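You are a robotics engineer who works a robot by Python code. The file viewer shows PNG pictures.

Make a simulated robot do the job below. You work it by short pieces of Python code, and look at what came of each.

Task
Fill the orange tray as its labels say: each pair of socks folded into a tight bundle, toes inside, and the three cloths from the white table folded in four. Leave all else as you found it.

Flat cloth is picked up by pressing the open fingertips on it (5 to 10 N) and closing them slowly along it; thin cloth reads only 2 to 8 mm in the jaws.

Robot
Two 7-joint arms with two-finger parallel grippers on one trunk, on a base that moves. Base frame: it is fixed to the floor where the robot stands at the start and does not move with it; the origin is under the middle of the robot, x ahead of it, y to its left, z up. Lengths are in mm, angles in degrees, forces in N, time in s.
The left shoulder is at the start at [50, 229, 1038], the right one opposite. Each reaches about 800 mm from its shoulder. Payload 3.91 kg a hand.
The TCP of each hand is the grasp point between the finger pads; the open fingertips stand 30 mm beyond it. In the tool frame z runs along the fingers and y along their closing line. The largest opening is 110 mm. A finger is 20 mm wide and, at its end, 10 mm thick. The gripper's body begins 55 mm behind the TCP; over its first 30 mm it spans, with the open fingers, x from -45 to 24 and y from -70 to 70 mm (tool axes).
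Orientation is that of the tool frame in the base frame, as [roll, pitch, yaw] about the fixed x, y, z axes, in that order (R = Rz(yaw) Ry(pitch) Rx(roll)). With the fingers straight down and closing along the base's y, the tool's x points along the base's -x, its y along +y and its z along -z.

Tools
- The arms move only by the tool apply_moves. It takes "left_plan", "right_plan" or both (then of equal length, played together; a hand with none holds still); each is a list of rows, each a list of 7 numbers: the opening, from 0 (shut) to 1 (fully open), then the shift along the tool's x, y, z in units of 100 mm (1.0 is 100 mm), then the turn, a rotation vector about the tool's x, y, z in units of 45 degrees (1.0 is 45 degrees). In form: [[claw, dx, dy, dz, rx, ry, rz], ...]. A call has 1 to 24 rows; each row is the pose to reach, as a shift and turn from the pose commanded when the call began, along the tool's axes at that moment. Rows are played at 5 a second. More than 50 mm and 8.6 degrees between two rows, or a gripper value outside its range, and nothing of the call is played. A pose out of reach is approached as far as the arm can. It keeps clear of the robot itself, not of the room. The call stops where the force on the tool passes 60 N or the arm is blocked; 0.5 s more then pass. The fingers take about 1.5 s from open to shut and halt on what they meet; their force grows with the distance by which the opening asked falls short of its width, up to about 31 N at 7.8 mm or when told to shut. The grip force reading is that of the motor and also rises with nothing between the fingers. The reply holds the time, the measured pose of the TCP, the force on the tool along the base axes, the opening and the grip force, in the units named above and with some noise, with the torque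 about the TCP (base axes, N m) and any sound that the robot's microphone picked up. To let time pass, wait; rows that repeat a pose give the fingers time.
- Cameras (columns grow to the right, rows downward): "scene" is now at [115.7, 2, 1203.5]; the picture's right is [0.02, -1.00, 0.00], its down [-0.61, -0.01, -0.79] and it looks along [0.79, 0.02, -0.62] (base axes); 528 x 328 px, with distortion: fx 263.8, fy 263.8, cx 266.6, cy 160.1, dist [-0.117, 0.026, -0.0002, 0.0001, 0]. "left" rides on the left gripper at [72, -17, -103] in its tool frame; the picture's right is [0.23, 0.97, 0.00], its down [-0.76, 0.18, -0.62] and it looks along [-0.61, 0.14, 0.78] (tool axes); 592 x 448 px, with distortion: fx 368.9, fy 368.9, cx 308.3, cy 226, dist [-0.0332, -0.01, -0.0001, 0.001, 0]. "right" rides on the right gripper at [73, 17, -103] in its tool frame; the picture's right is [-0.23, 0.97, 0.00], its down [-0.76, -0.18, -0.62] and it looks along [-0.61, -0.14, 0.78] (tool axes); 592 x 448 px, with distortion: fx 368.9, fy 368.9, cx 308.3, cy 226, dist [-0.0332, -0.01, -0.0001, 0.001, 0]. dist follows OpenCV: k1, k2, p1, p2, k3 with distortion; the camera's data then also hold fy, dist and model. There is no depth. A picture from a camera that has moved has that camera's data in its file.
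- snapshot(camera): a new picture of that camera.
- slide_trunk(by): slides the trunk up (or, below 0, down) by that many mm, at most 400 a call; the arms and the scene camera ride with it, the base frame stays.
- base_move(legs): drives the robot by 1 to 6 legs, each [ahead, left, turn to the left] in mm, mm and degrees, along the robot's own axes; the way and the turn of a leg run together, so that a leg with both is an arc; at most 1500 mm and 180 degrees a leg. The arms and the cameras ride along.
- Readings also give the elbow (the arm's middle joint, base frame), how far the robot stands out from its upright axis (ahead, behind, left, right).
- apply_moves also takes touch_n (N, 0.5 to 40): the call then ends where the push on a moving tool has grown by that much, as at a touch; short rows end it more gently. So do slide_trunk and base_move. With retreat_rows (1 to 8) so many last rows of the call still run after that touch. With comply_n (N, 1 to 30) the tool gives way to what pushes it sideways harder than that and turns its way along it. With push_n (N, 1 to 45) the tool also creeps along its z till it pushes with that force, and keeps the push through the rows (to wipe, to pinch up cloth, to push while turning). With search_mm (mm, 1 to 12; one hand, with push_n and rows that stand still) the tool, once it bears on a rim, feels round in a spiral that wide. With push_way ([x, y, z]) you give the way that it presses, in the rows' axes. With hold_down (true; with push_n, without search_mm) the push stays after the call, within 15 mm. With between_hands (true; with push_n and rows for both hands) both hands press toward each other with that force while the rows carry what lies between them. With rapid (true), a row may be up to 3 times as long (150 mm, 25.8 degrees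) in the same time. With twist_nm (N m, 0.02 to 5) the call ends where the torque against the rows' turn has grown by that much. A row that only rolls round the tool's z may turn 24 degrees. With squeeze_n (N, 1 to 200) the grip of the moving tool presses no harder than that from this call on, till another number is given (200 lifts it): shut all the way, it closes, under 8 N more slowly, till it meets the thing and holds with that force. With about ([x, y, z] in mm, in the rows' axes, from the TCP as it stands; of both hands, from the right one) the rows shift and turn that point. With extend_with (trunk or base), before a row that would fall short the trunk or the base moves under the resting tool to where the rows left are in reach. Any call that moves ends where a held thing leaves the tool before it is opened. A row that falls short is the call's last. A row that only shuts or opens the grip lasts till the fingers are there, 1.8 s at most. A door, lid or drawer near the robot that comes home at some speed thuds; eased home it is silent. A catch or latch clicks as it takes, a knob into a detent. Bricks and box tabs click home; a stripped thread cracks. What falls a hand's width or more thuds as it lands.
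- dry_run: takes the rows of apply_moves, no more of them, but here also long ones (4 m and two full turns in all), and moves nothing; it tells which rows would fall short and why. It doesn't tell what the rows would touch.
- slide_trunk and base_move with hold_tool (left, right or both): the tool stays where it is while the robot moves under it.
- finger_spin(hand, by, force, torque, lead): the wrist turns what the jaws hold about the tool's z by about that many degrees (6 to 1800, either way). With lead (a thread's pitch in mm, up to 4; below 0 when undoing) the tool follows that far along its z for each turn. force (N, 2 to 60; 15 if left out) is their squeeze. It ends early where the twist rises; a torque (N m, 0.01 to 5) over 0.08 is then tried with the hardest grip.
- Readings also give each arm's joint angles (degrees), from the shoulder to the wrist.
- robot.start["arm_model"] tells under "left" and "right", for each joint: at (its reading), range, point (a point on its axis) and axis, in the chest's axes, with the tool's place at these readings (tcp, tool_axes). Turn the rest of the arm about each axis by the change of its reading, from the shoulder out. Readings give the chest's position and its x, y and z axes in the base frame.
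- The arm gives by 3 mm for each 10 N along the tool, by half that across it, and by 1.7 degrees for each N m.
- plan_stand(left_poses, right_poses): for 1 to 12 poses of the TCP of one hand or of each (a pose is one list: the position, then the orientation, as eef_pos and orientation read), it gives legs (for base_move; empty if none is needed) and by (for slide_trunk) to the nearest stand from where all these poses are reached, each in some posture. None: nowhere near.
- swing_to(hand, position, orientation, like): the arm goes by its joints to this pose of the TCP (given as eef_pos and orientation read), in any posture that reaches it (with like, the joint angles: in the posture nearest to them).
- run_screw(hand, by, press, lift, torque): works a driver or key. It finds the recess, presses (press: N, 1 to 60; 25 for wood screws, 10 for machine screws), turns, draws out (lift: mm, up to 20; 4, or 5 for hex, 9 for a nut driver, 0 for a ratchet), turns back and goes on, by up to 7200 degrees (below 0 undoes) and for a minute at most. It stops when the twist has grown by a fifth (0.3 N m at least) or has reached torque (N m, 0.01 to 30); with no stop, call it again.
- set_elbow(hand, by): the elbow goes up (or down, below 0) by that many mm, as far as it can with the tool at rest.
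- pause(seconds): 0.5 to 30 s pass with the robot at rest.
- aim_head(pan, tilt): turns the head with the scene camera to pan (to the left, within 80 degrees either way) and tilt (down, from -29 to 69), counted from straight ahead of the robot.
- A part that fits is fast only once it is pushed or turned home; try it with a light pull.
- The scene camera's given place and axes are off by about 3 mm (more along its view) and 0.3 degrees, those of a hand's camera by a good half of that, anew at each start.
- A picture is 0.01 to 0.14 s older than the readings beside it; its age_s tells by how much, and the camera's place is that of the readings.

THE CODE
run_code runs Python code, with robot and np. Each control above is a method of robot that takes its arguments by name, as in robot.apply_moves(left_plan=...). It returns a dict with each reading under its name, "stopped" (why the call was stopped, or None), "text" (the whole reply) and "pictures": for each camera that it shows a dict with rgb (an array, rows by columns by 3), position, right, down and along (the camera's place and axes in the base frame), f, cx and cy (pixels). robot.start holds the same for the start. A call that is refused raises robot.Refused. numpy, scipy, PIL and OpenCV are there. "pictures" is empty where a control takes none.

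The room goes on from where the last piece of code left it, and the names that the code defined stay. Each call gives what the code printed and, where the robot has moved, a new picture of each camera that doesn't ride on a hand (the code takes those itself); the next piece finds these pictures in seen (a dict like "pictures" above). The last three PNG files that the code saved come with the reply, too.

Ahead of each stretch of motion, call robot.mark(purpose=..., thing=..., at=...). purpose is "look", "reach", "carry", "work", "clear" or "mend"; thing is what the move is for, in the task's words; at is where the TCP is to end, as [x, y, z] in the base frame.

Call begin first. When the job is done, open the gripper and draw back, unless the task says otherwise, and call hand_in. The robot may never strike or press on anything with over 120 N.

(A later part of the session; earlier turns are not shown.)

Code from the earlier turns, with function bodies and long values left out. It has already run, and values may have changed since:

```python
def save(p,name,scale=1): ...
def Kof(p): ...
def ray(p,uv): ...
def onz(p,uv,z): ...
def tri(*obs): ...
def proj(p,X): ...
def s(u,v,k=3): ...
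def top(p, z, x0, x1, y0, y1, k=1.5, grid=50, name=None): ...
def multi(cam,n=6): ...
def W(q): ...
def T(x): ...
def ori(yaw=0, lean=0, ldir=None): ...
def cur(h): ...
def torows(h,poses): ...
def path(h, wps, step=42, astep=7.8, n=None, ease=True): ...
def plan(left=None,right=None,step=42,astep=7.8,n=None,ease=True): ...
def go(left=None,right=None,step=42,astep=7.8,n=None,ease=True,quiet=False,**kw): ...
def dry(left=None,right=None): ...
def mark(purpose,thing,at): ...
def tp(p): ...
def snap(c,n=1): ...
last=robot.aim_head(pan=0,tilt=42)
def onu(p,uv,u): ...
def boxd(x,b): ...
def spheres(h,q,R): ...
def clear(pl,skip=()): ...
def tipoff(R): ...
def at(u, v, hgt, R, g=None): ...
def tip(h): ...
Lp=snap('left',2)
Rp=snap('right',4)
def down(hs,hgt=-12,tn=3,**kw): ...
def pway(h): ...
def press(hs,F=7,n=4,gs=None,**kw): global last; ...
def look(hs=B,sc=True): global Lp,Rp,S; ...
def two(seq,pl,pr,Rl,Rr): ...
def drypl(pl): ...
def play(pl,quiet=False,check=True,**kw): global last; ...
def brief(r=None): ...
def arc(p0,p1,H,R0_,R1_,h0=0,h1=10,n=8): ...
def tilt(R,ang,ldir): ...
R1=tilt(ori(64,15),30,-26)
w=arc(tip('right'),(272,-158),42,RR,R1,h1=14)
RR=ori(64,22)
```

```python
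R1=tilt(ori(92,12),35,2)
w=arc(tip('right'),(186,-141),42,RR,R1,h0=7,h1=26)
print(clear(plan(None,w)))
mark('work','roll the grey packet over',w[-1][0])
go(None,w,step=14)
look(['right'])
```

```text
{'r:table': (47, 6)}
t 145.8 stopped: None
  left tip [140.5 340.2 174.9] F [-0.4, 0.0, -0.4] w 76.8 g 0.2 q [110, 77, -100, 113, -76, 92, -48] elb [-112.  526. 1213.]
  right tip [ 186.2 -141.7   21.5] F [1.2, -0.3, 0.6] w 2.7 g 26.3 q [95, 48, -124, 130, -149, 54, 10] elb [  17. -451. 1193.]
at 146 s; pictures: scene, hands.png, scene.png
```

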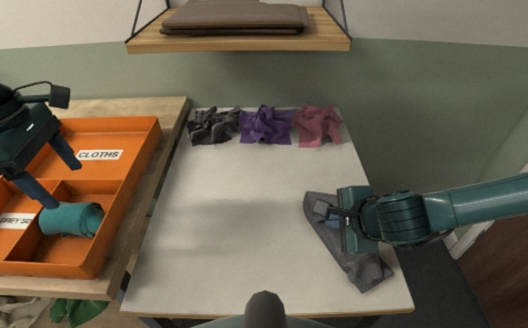

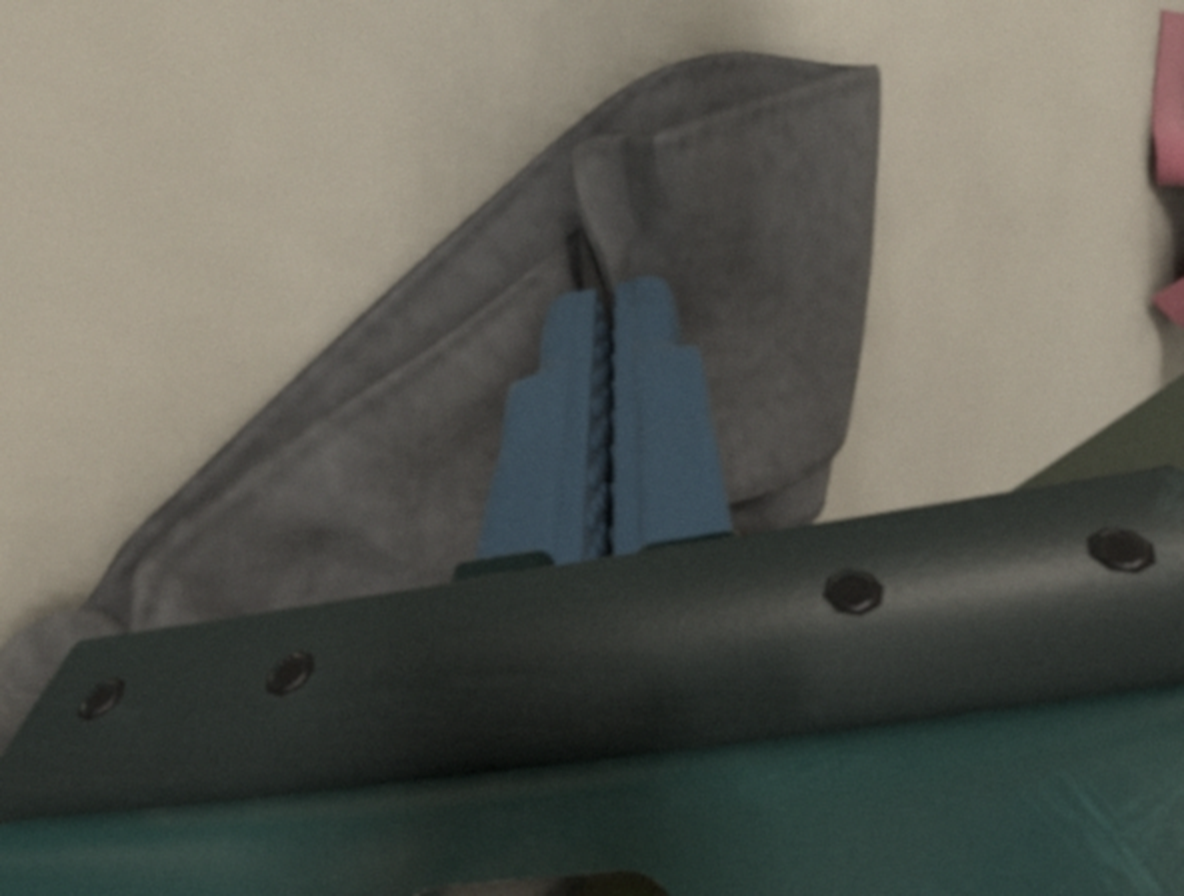

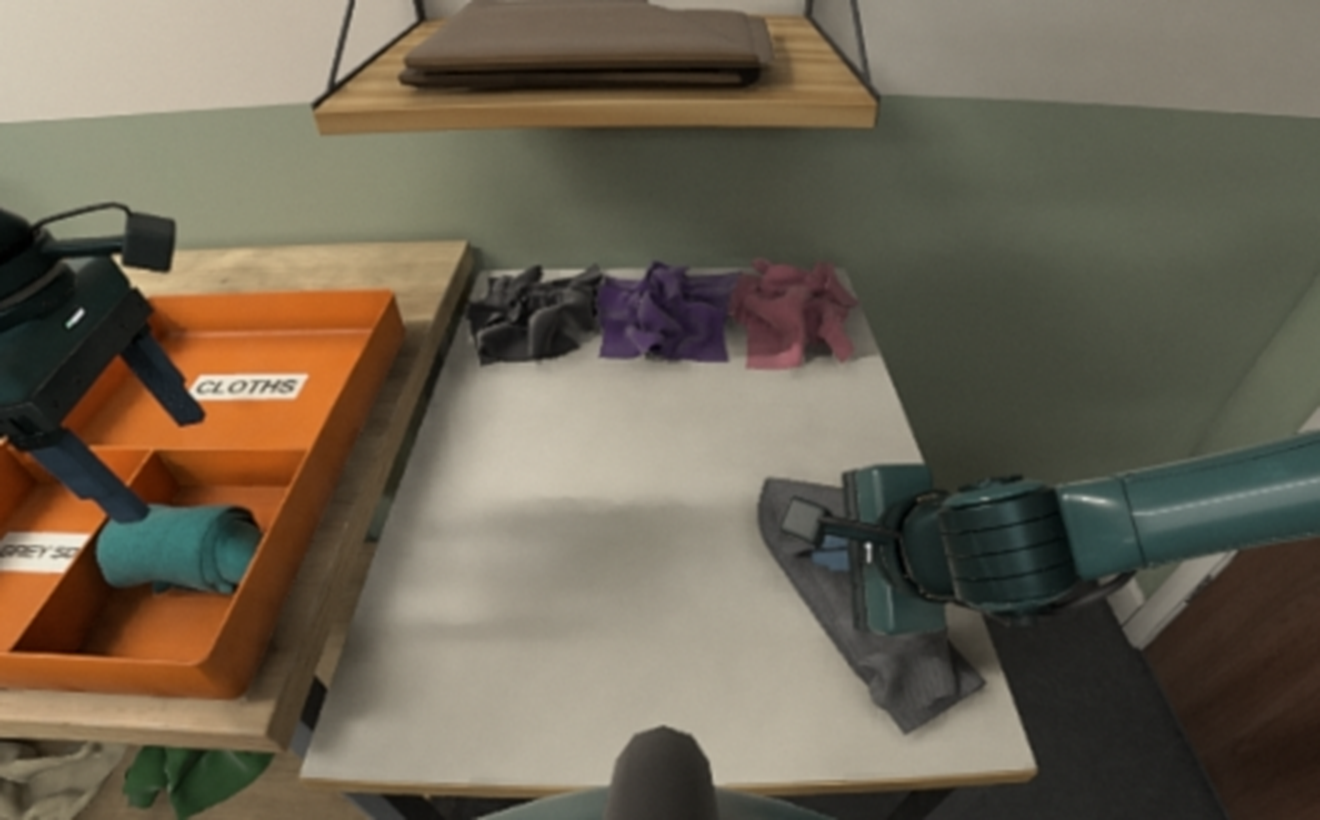

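```python
mark('clear','grey packet',at(170,-141,60,R1)[0])
go(None,[at(184,-141,22,R1,.2)],n=1,quiet=True)
RR=ori(114,15)
mark('reach','cuffs of the grey pair',at(85,-190,0,RR)[0])
w=[at(168,-143,50,R1,.3),at(125,-175,105,RR,.4)]
print(clear(plan(None,w)))
go(None,w,step=25)
look(['right'])
top(Rp,872,20,300,-280,-50,k=3.5,grid=20,name='top.png');
```

```text
{'r:table': (58, 0)}
t 148.6 stopped: None
  left tip [140.6 340.3 174.9] F [-0.5, 0.0, -0.3] w 76.8 g 0.0 q [110, 77, -100, 113, -76, 92, -48] elb [-112.  526. 1214.]
  right tip [ 124.6 -175.3  105. ] F [0.1, 0.0, 0.3] w 44.5 g 0.0 q [114, 52, -120, 119, -69, 65, -57] elb [ -11. -463. 1263.]
at 149 s; pictures: scene, hands.png, scene.png, top.png
```

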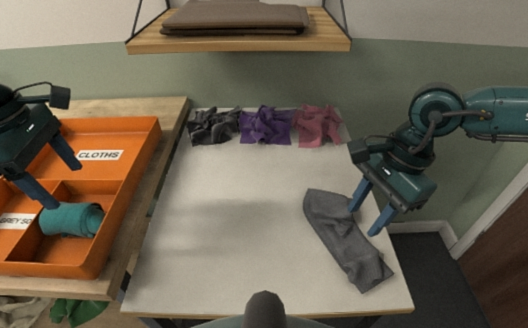

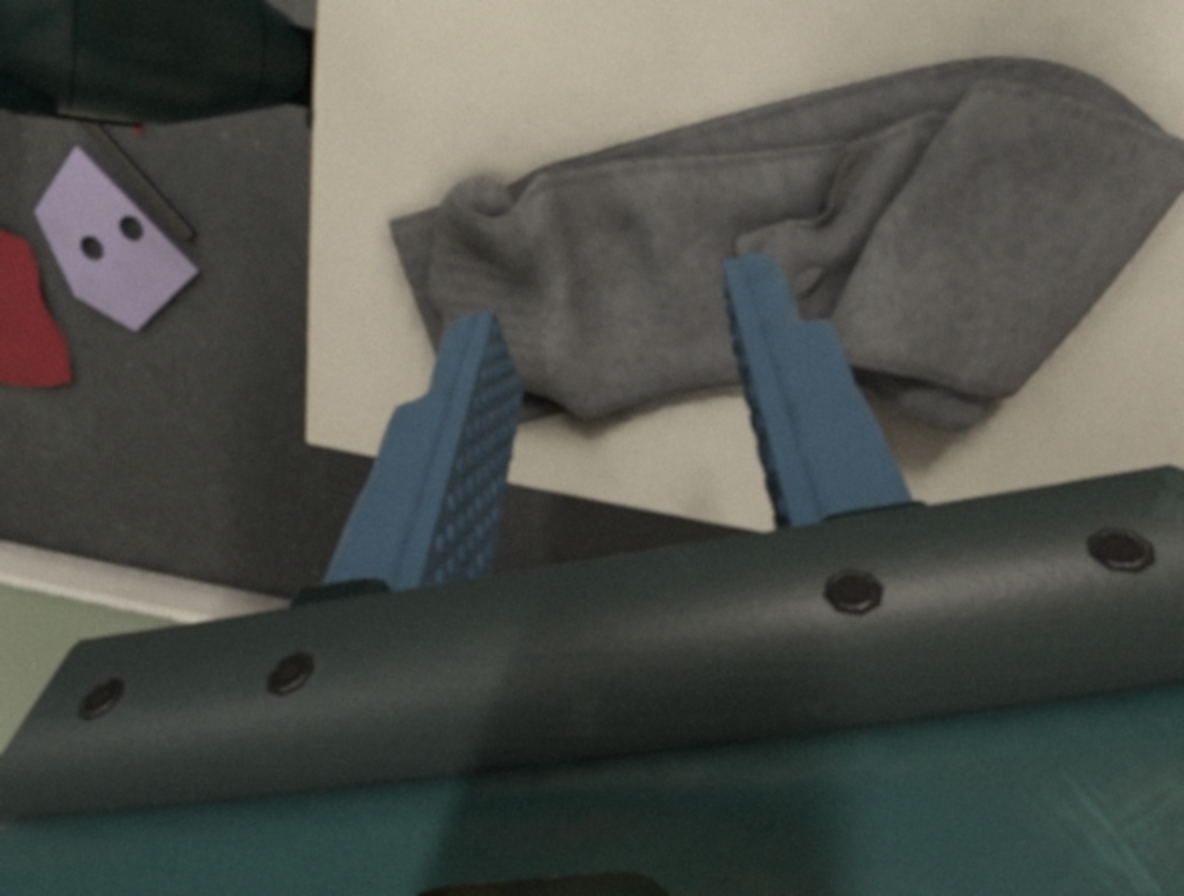

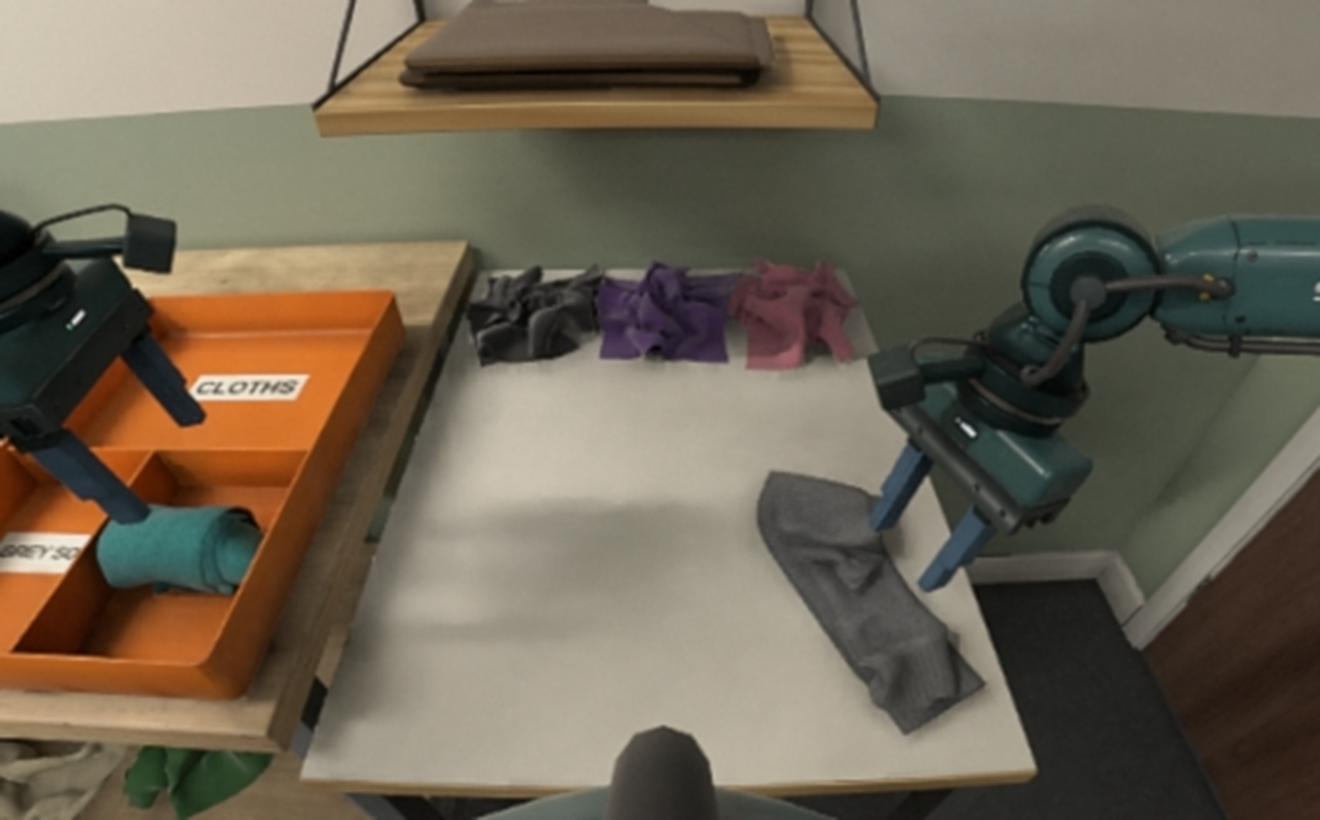

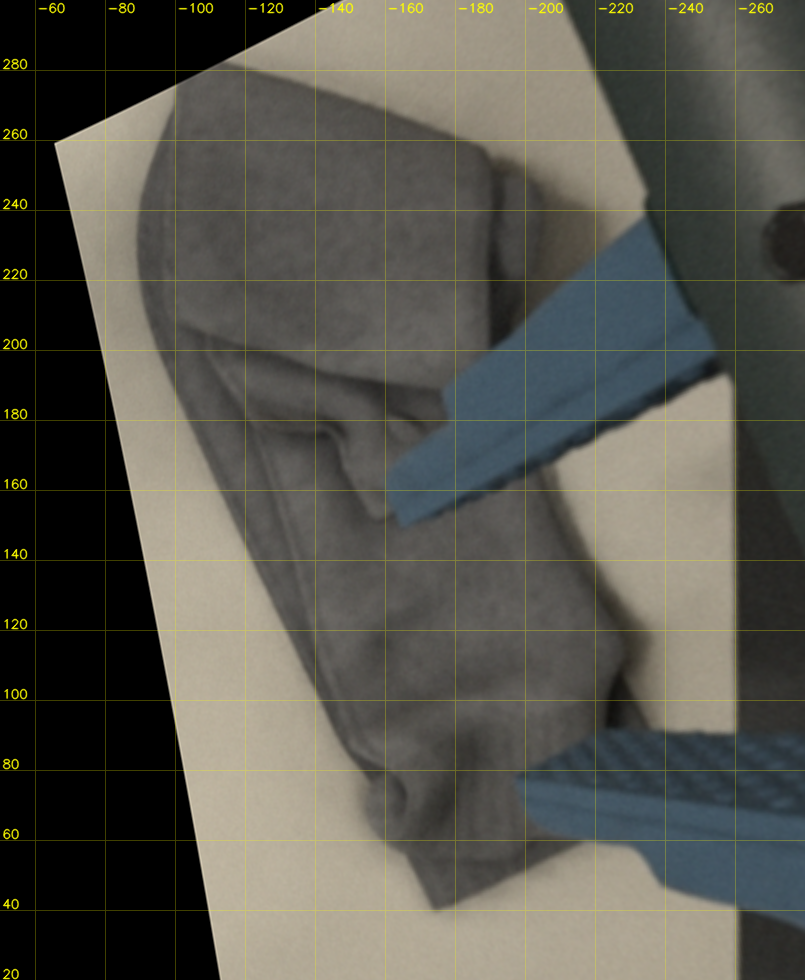

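```python
go(None,[at(82,-195,45,RR,.32),at(79,-197,20,RR,.3)],quiet=True)
down(['right'],quiet=True);print(tip('right'))
press(['right'],F=9,gs=[1,1,1,.5,0,0])
look(['right'],sc=False)
R1=tilt(ori(92,20),22,182)
w=arc(tip('right'),(266,-143),70,RR,R1,h1=30)+[at(284,-143,24,R1),at(292,-143,14,R1)]
print(clear(plan(None,w)));print(drypl(plan(None,w)))
```

```text
[  80.07033409 -196.90712849    2.25194806]
t 153.7 stopped: None
  left tip [140.3 340.7 174.8] F [-0.5, 0.2, -0.6] w 76.8 g 0.1 q [110, 77, -100, 113, -76, 92, -48] elb [-112.  526. 1214.]
  right tip [  80.6 -196.1    1.3] F [0.7, 1.0, 10.1] w 4.6 g 23.0 q [98, 58, -123, 124, -89, 56, -53] elb [ -25. -485. 1203.]
{'r:shelf': (36, 6), 'r:table': (52, 8)}
every row is in reach
at 154 s; pictures: scene, hands.png
```

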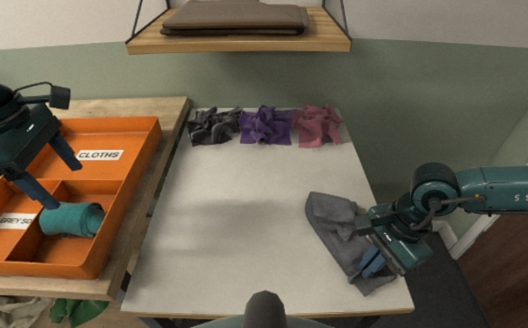

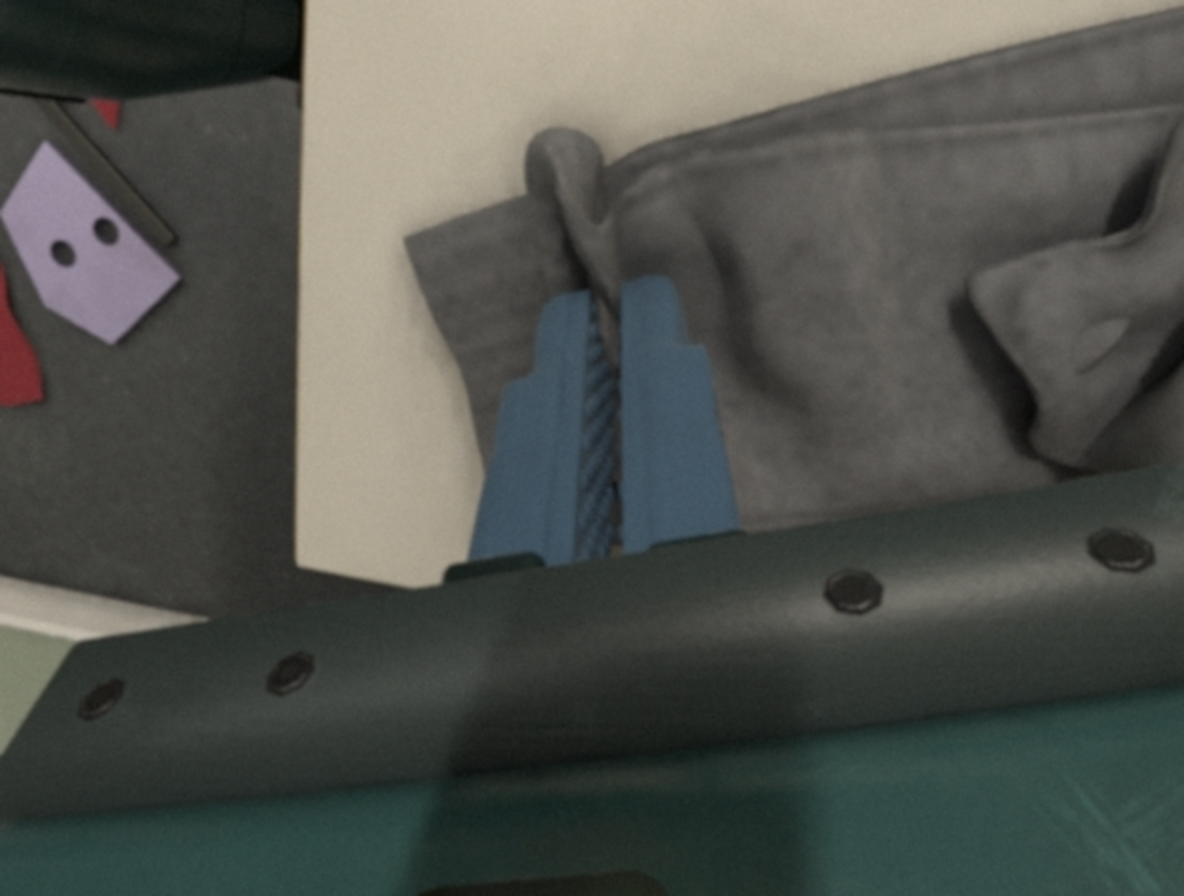

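```python
top(Rp,865,20,160,-260,-120,k=5,grid=10,name='top.png');
mark('mend','cuffs of the grey pair',at(81,-196,0,RR)[0])
go(None,[at(81,-196,6,RR)],n=1,quiet=True)
go(None,[at(82,-195.5,6,RR,.4)],n=2,quiet=True)
look(['right'],sc=False);brief()
```

```text
t 155.1 stopped: None
  left tip [140.6 340.3 175. ] F [-0.5, 0.0, -0.5] w 76.8 g 0.0 q [110, 77, -100, 113, -76, 92, -48] elb [-112.  526. 1214.]
  right tip [  82.5 -195.6    5.7] F [-0.1, -0.1, 0.0] w 43.7 g 0.0 q [99, 58, -122, 124, -87, 57, -54] elb [ -24. -485. 1204.]
at 155 s; pictures: scene, top.png, hands.png
```

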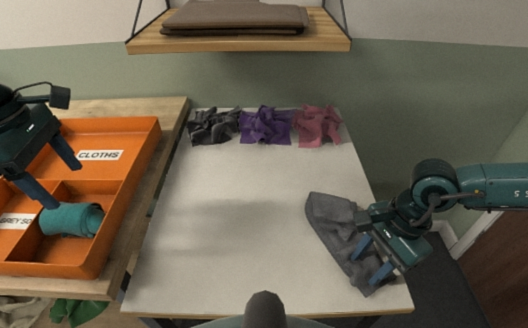

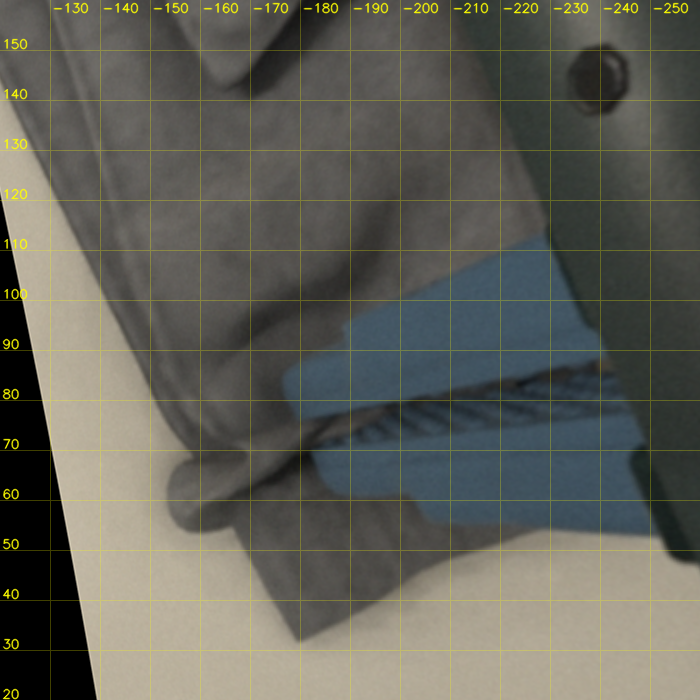

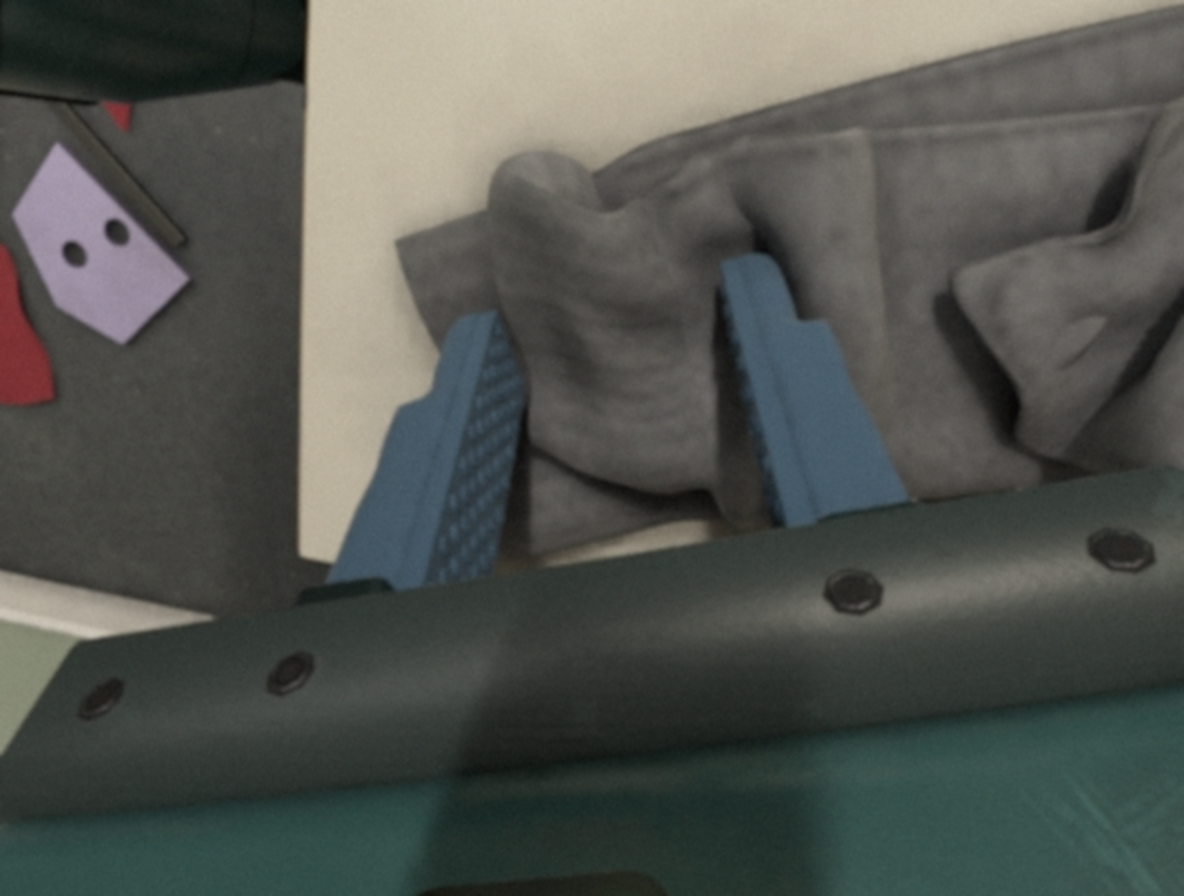

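```python
RR=tilt(ori(114,15),3,24)
go(None,[at(81,-196,3.5,RR)],n=1,quiet=True)
press(['right'],F=10,gs=[1,1,1,1,.5,0,0])
look(['right'],sc=False)
```

```text
t 162.5 stopped: None
  left tip [140.2 340.4 175. ] F [-0.4, 0.0, -0.5] w 76.8 g 0.1 q [110, 77, -100, 113, -76, 92, -48] elb [-112.  526. 1214.]
  right tip [ 8.180e+01 -1.954e+02 -1.000e-01] F [0.0, -1.7, 9.9] w 7.6 g 15.9 q [98, 60, -123, 126, -93, 54, -52] elb [ -33. -491. 1199.]
at 163 s; pictures: scene, hands.png
```

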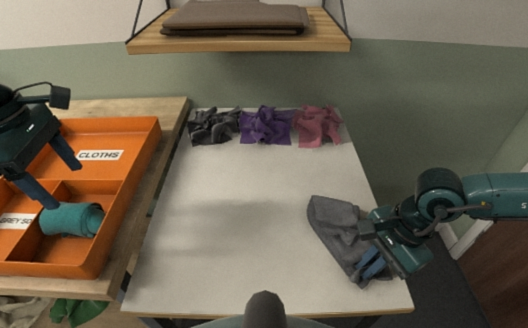

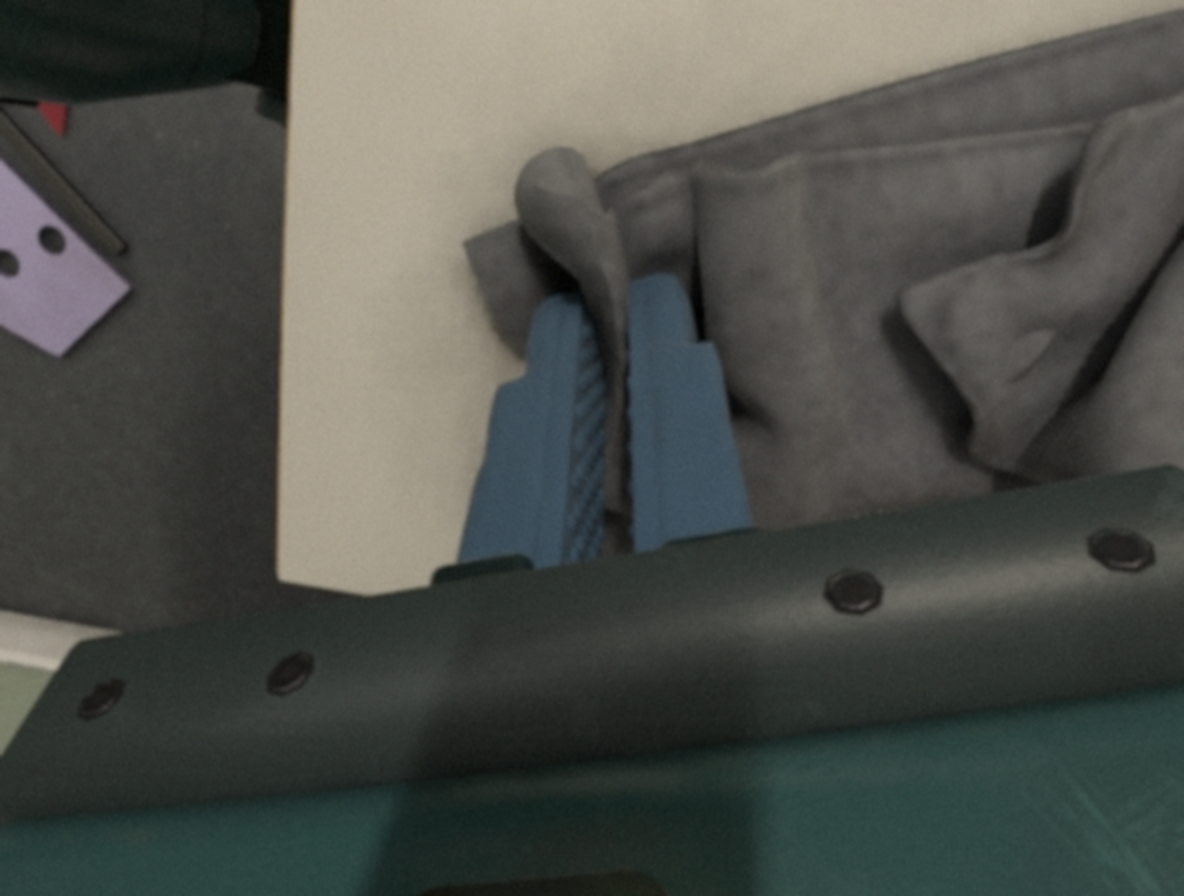

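```python
w=arc(tip('right'),(250,-148),64,RR,R1,h1=32)+[at(266,-148,26,R1)]
mark('work','fold the grey cuffs over the packet',w[-1][0])
go(None,w,step=18)
look(['right'])
top(Rp,878,120,330,-260,-50,k=3.5,grid=20,name='top.png');
```

```text
t 166.3 stopped: None
  left tip [140.6 340.3 174.9] F [-0.5, 0.0, -0.5] w 76.8 g 0.0 q [110, 77, -100, 113, -76, 92, -48] elb [-112.  526. 1214.]
  right tip [ 264.4 -149.2   20.6] F [-0.8, -0.5, 0.2] w 7.2 g 14.4 q [87, 24, -110, 55, -52, 83, -64] elb [  88. -339. 1167.]
at 166 s; pictures: scene, hands.png, scene.png, top.png
```

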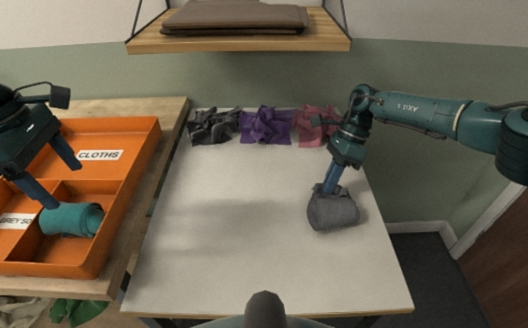

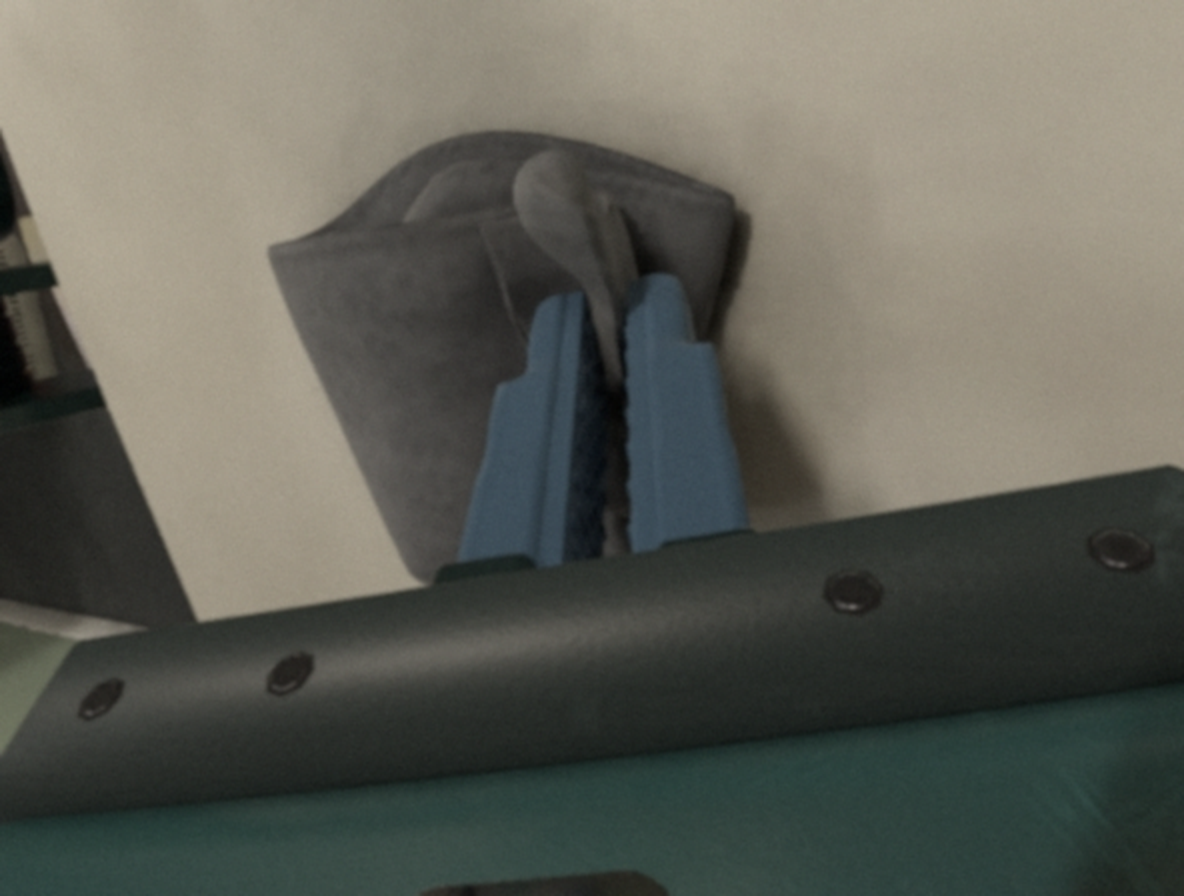

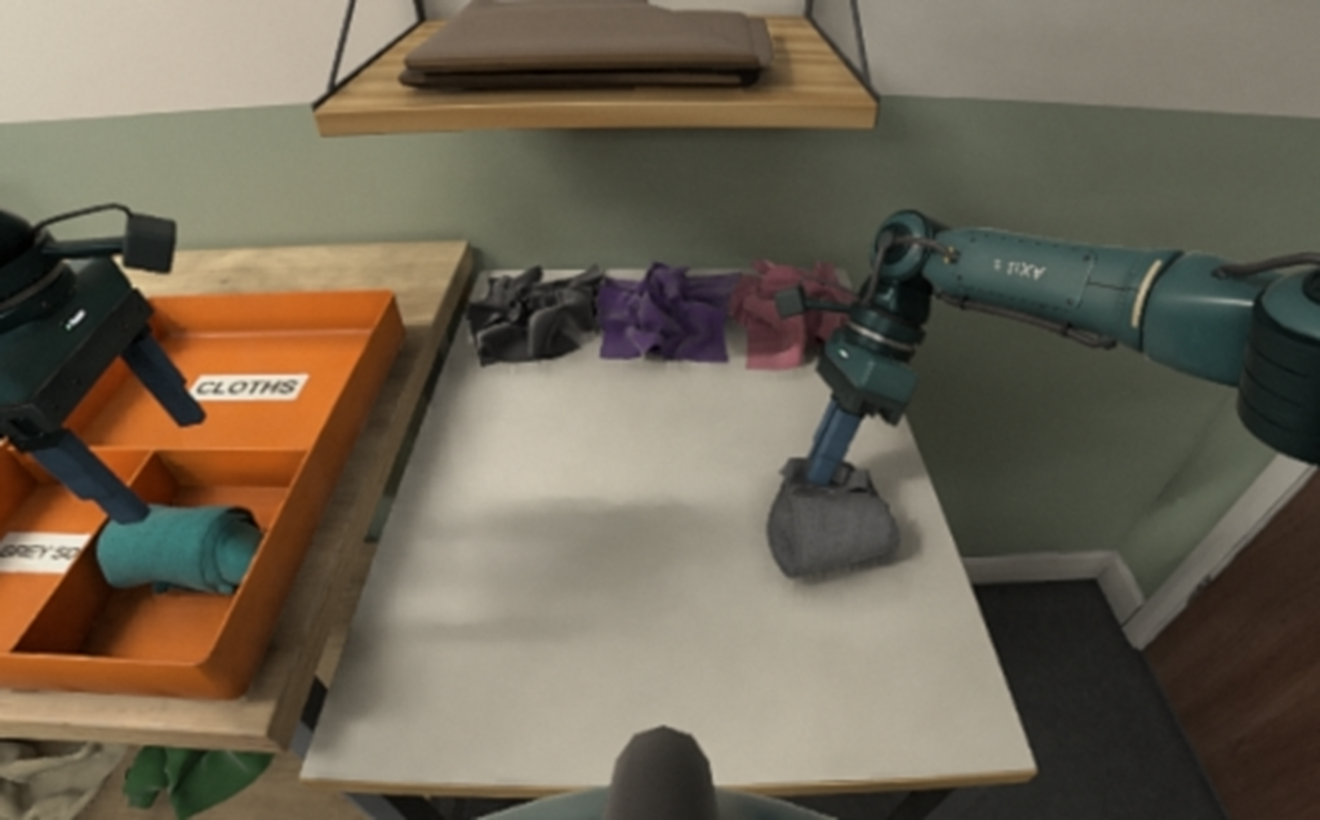

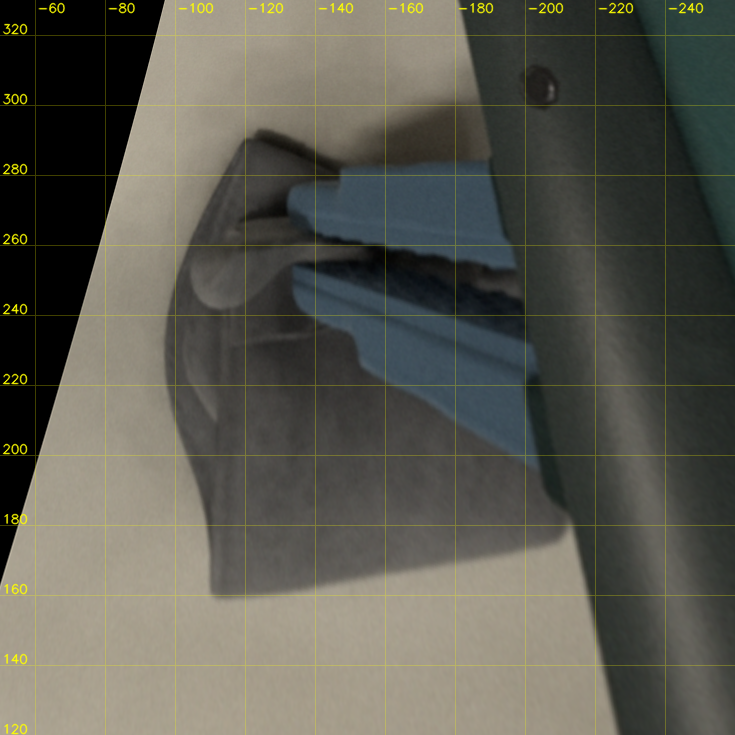

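```python
R1=tilt(ori(92,24),14,182)
w=[at(282,-150,27,R1),at(298,-151,13,R1)]
print(clear(plan(None,w)))
go(None,w,step=10,quiet=True)
mark('clear','grey cuffs',at(305,-150,60,R1)[0])
go(None,[(None,None,.25)],n=1,quiet=True)
w=[at(308,-153,45,R1,.4),at(300,-190,95,ori(80,22),.4)]
print(clear(plan(None,w)))
go(None,w,step=25,quiet=True)
look(['right'])
top(Rp,878,140,360,-260,-50,k=3.5,grid=20,name='top.png');
```

```text
{'r:shelf': (56, 0), 'r:table': (59, 1)}
{'r:shelf': (39, 1)}
at 170 s; pictures: scene, hands.png, scene.png, top.png
```

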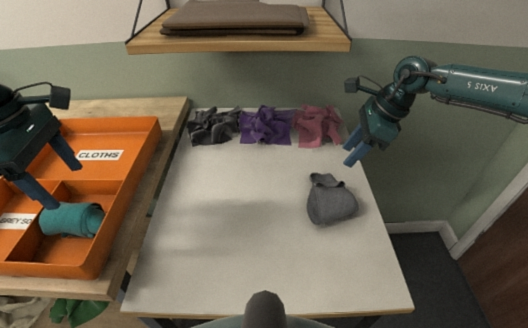

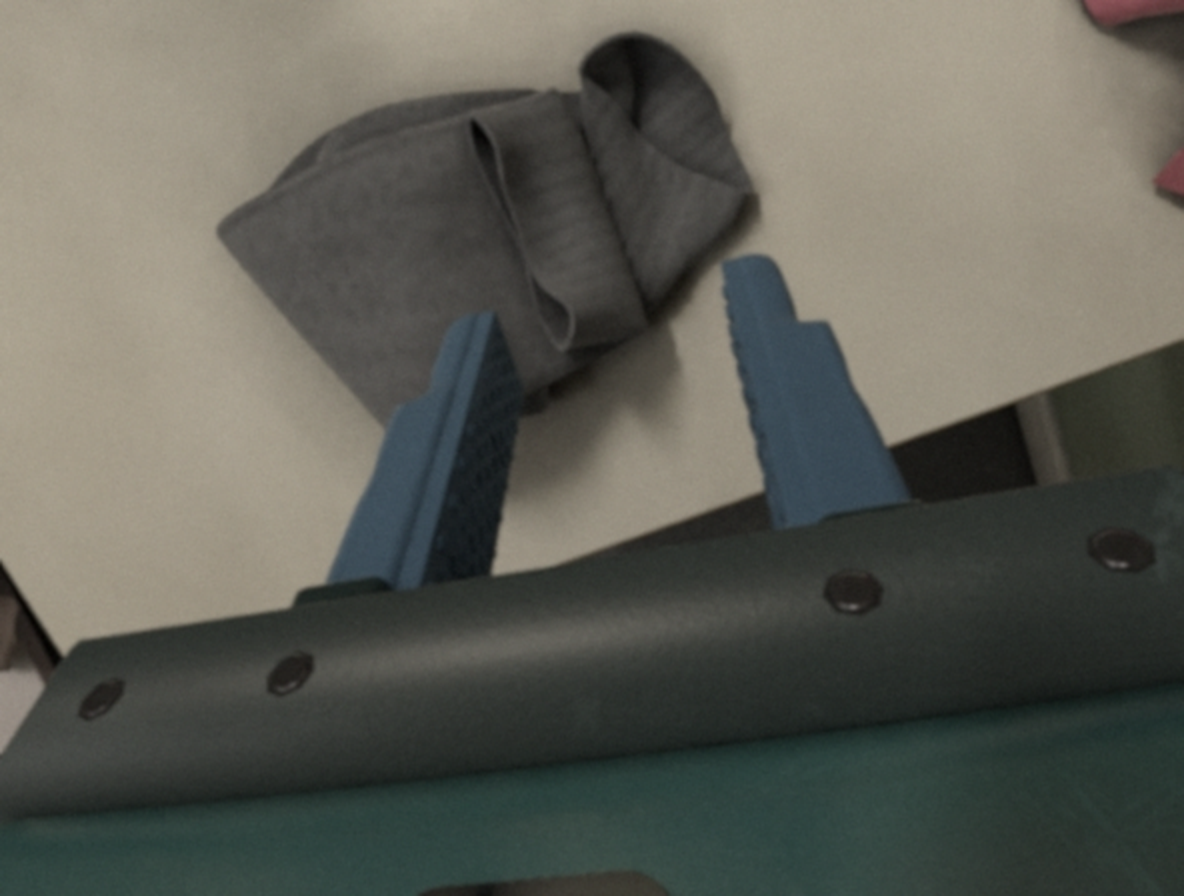

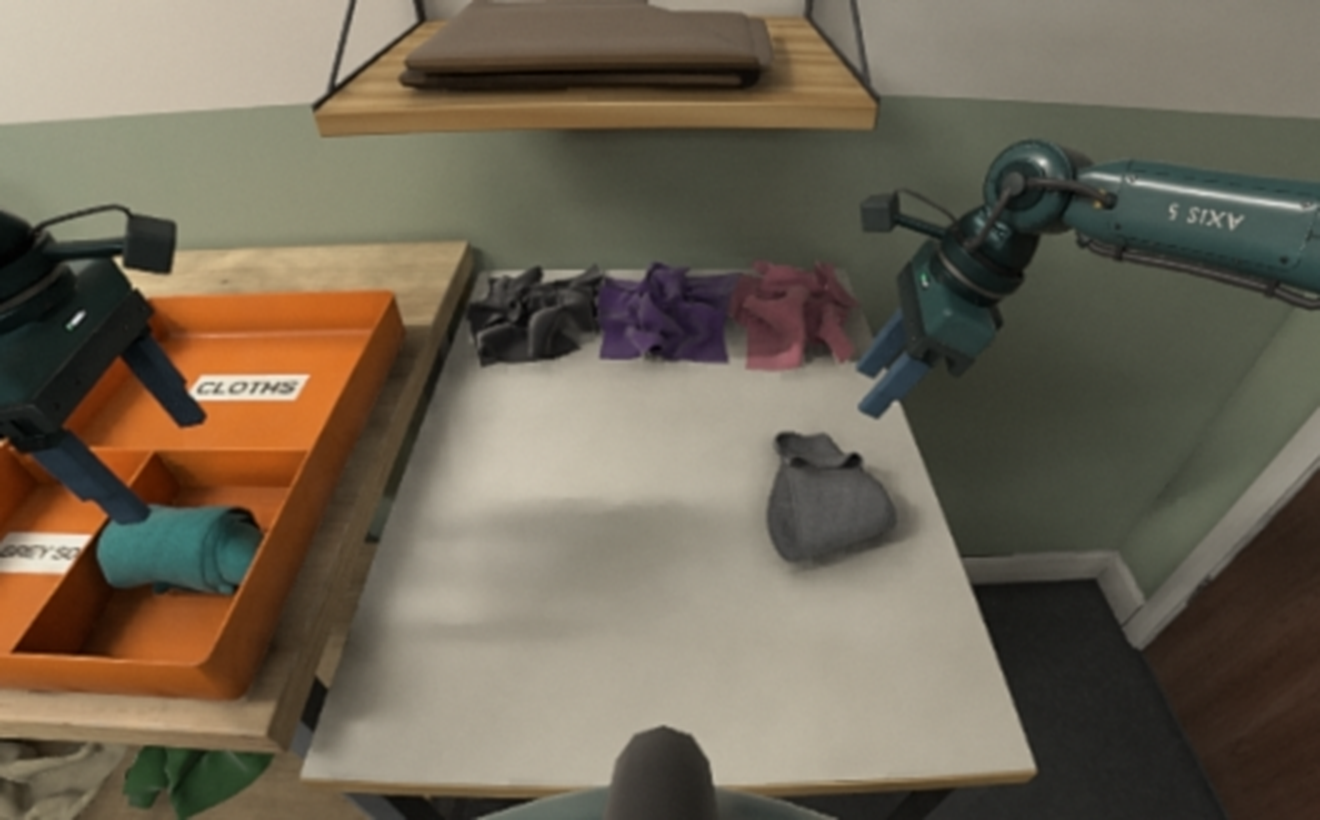

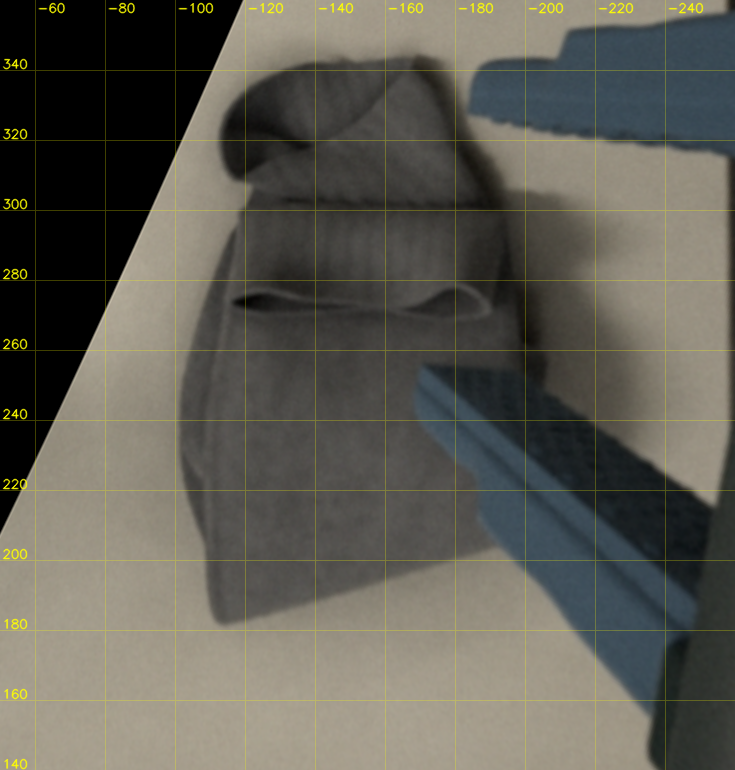

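```python
RL=ori(-84,16)
wl=[at(200,120,170,ori(-85,12),.9),at(240,-135,105,RL,1.0)]
wr=[at(270,-330,130,ori(45,25),.35),at(260,-400,130,ori(20,28),.35)]
print(clear(plan(wl,wr)))
mark('reach','grey bundle',at(245,-152,2,RL)[0])
go(wl,wr)
look(['left'],sc=False)
top(Lp,880,140,360,-260,-50,k=3.5,grid=20,name='top.png');
```

```text
{'r:shelf': (61, 0)}
t 172.7 stopped: None
  left tip [ 239.5 -135.8  104.8] F [-0.5, 0.1, -0.4] w 109.1 g 0.0 q [95, -3, -99, 66, -78, 68, -16] elb [ 110.  189. 1210.]
  right tip [ 260.9 -399.5  130.7] F [0.9, -0.3, 0.2] w 38.0 g 0.2 q [117, 75, -122, 100, -85, 55, 2] elb [-113. -525. 1222.]
at 173 s; pictures: scene, hands.png, top.png
```

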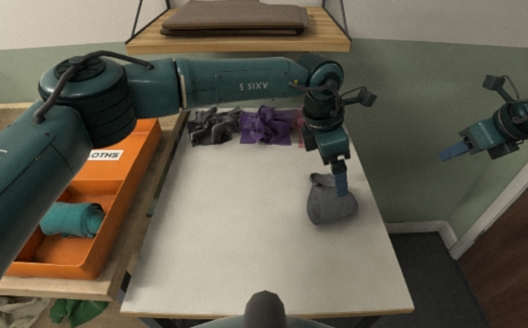

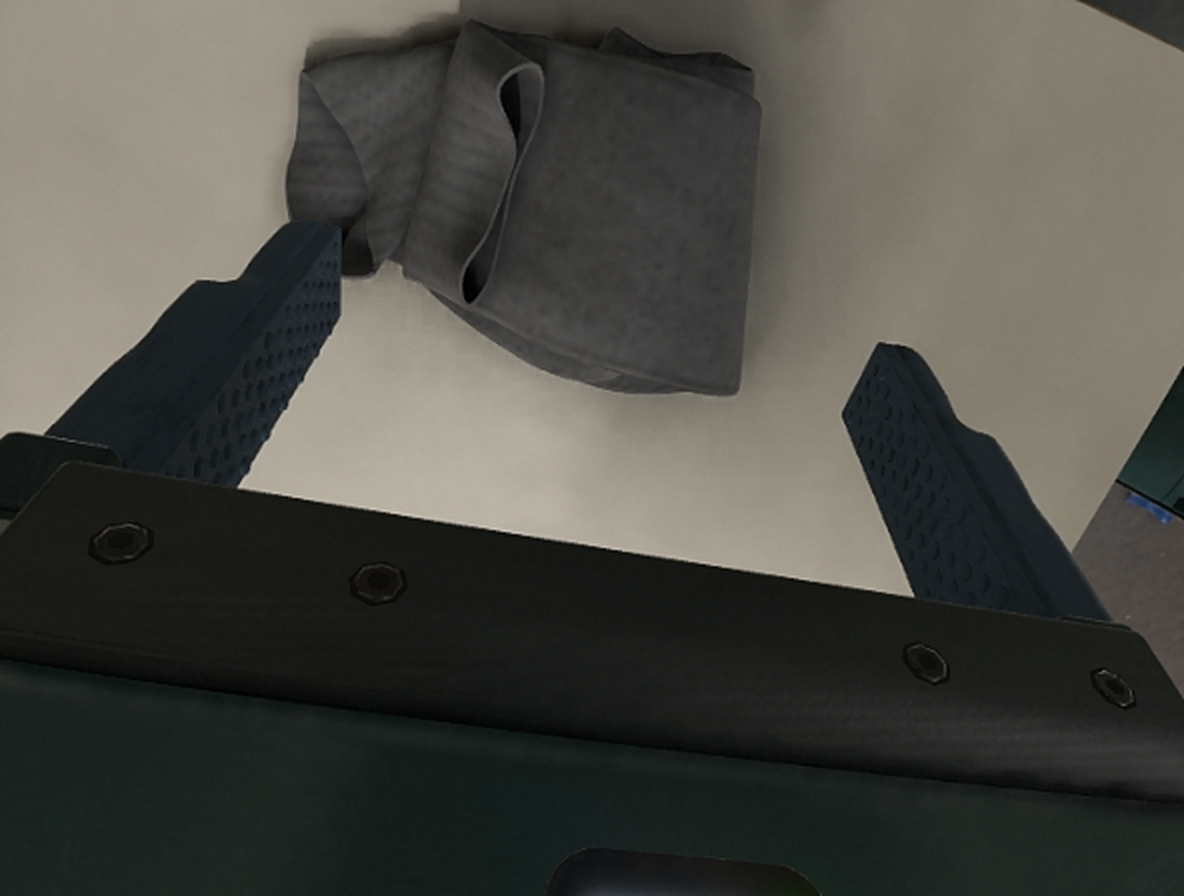

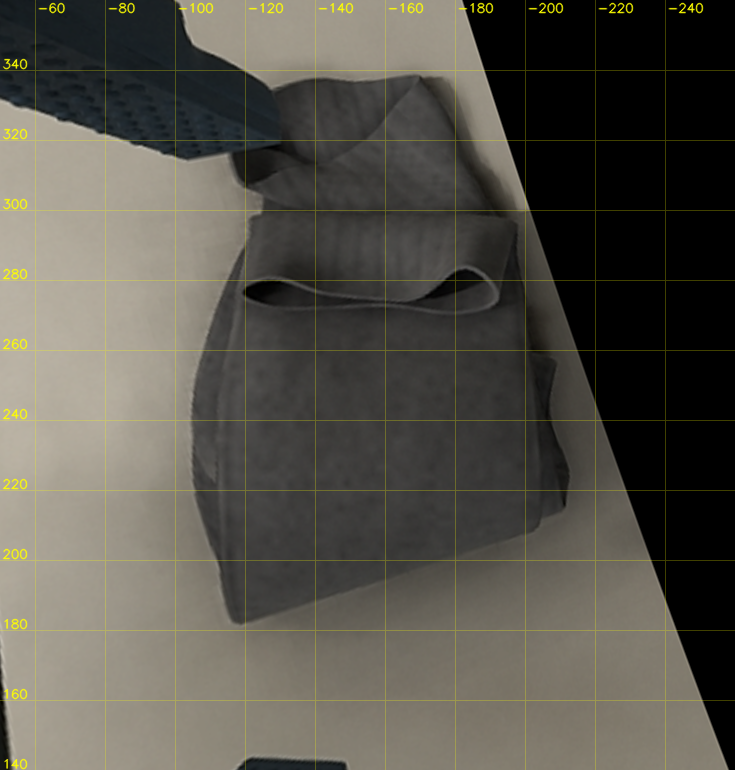

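```python
RL=ori(-85,12)
go([at(245,-158,45,RL),at(246,-159,14,RL)],None,step=22,quiet=True)
down(['left'],hgt=2,tn=3,quiet=True);print(tip('left'),last['left_force'])
go([(None,None,.22)],None,n=1,quiet=True)
look(['left'],sc=False);brief()
```

```text
[ 246.17748101 -158.13508723    2.79514167] [-0.5, 0.2, -0.1]
t 181.0 stopped: None
  left tip [ 246.5 -158.5    2.9] F [-0.8, -0.3, 1.7] w 34.6 g 3.4 q [84, -14, -104, 49, -81, 65, -23] elb [  95.  131. 1151.]
  right tip [ 260.4 -398.6  130.5] F [0.7, -0.1, 0.3] w 38.0 g 0.2 q [117, 75, -122, 100, -85, 55, 2] elb [-113. -525. 1222.]
at 181 s; pictures: scene, hands.png
```

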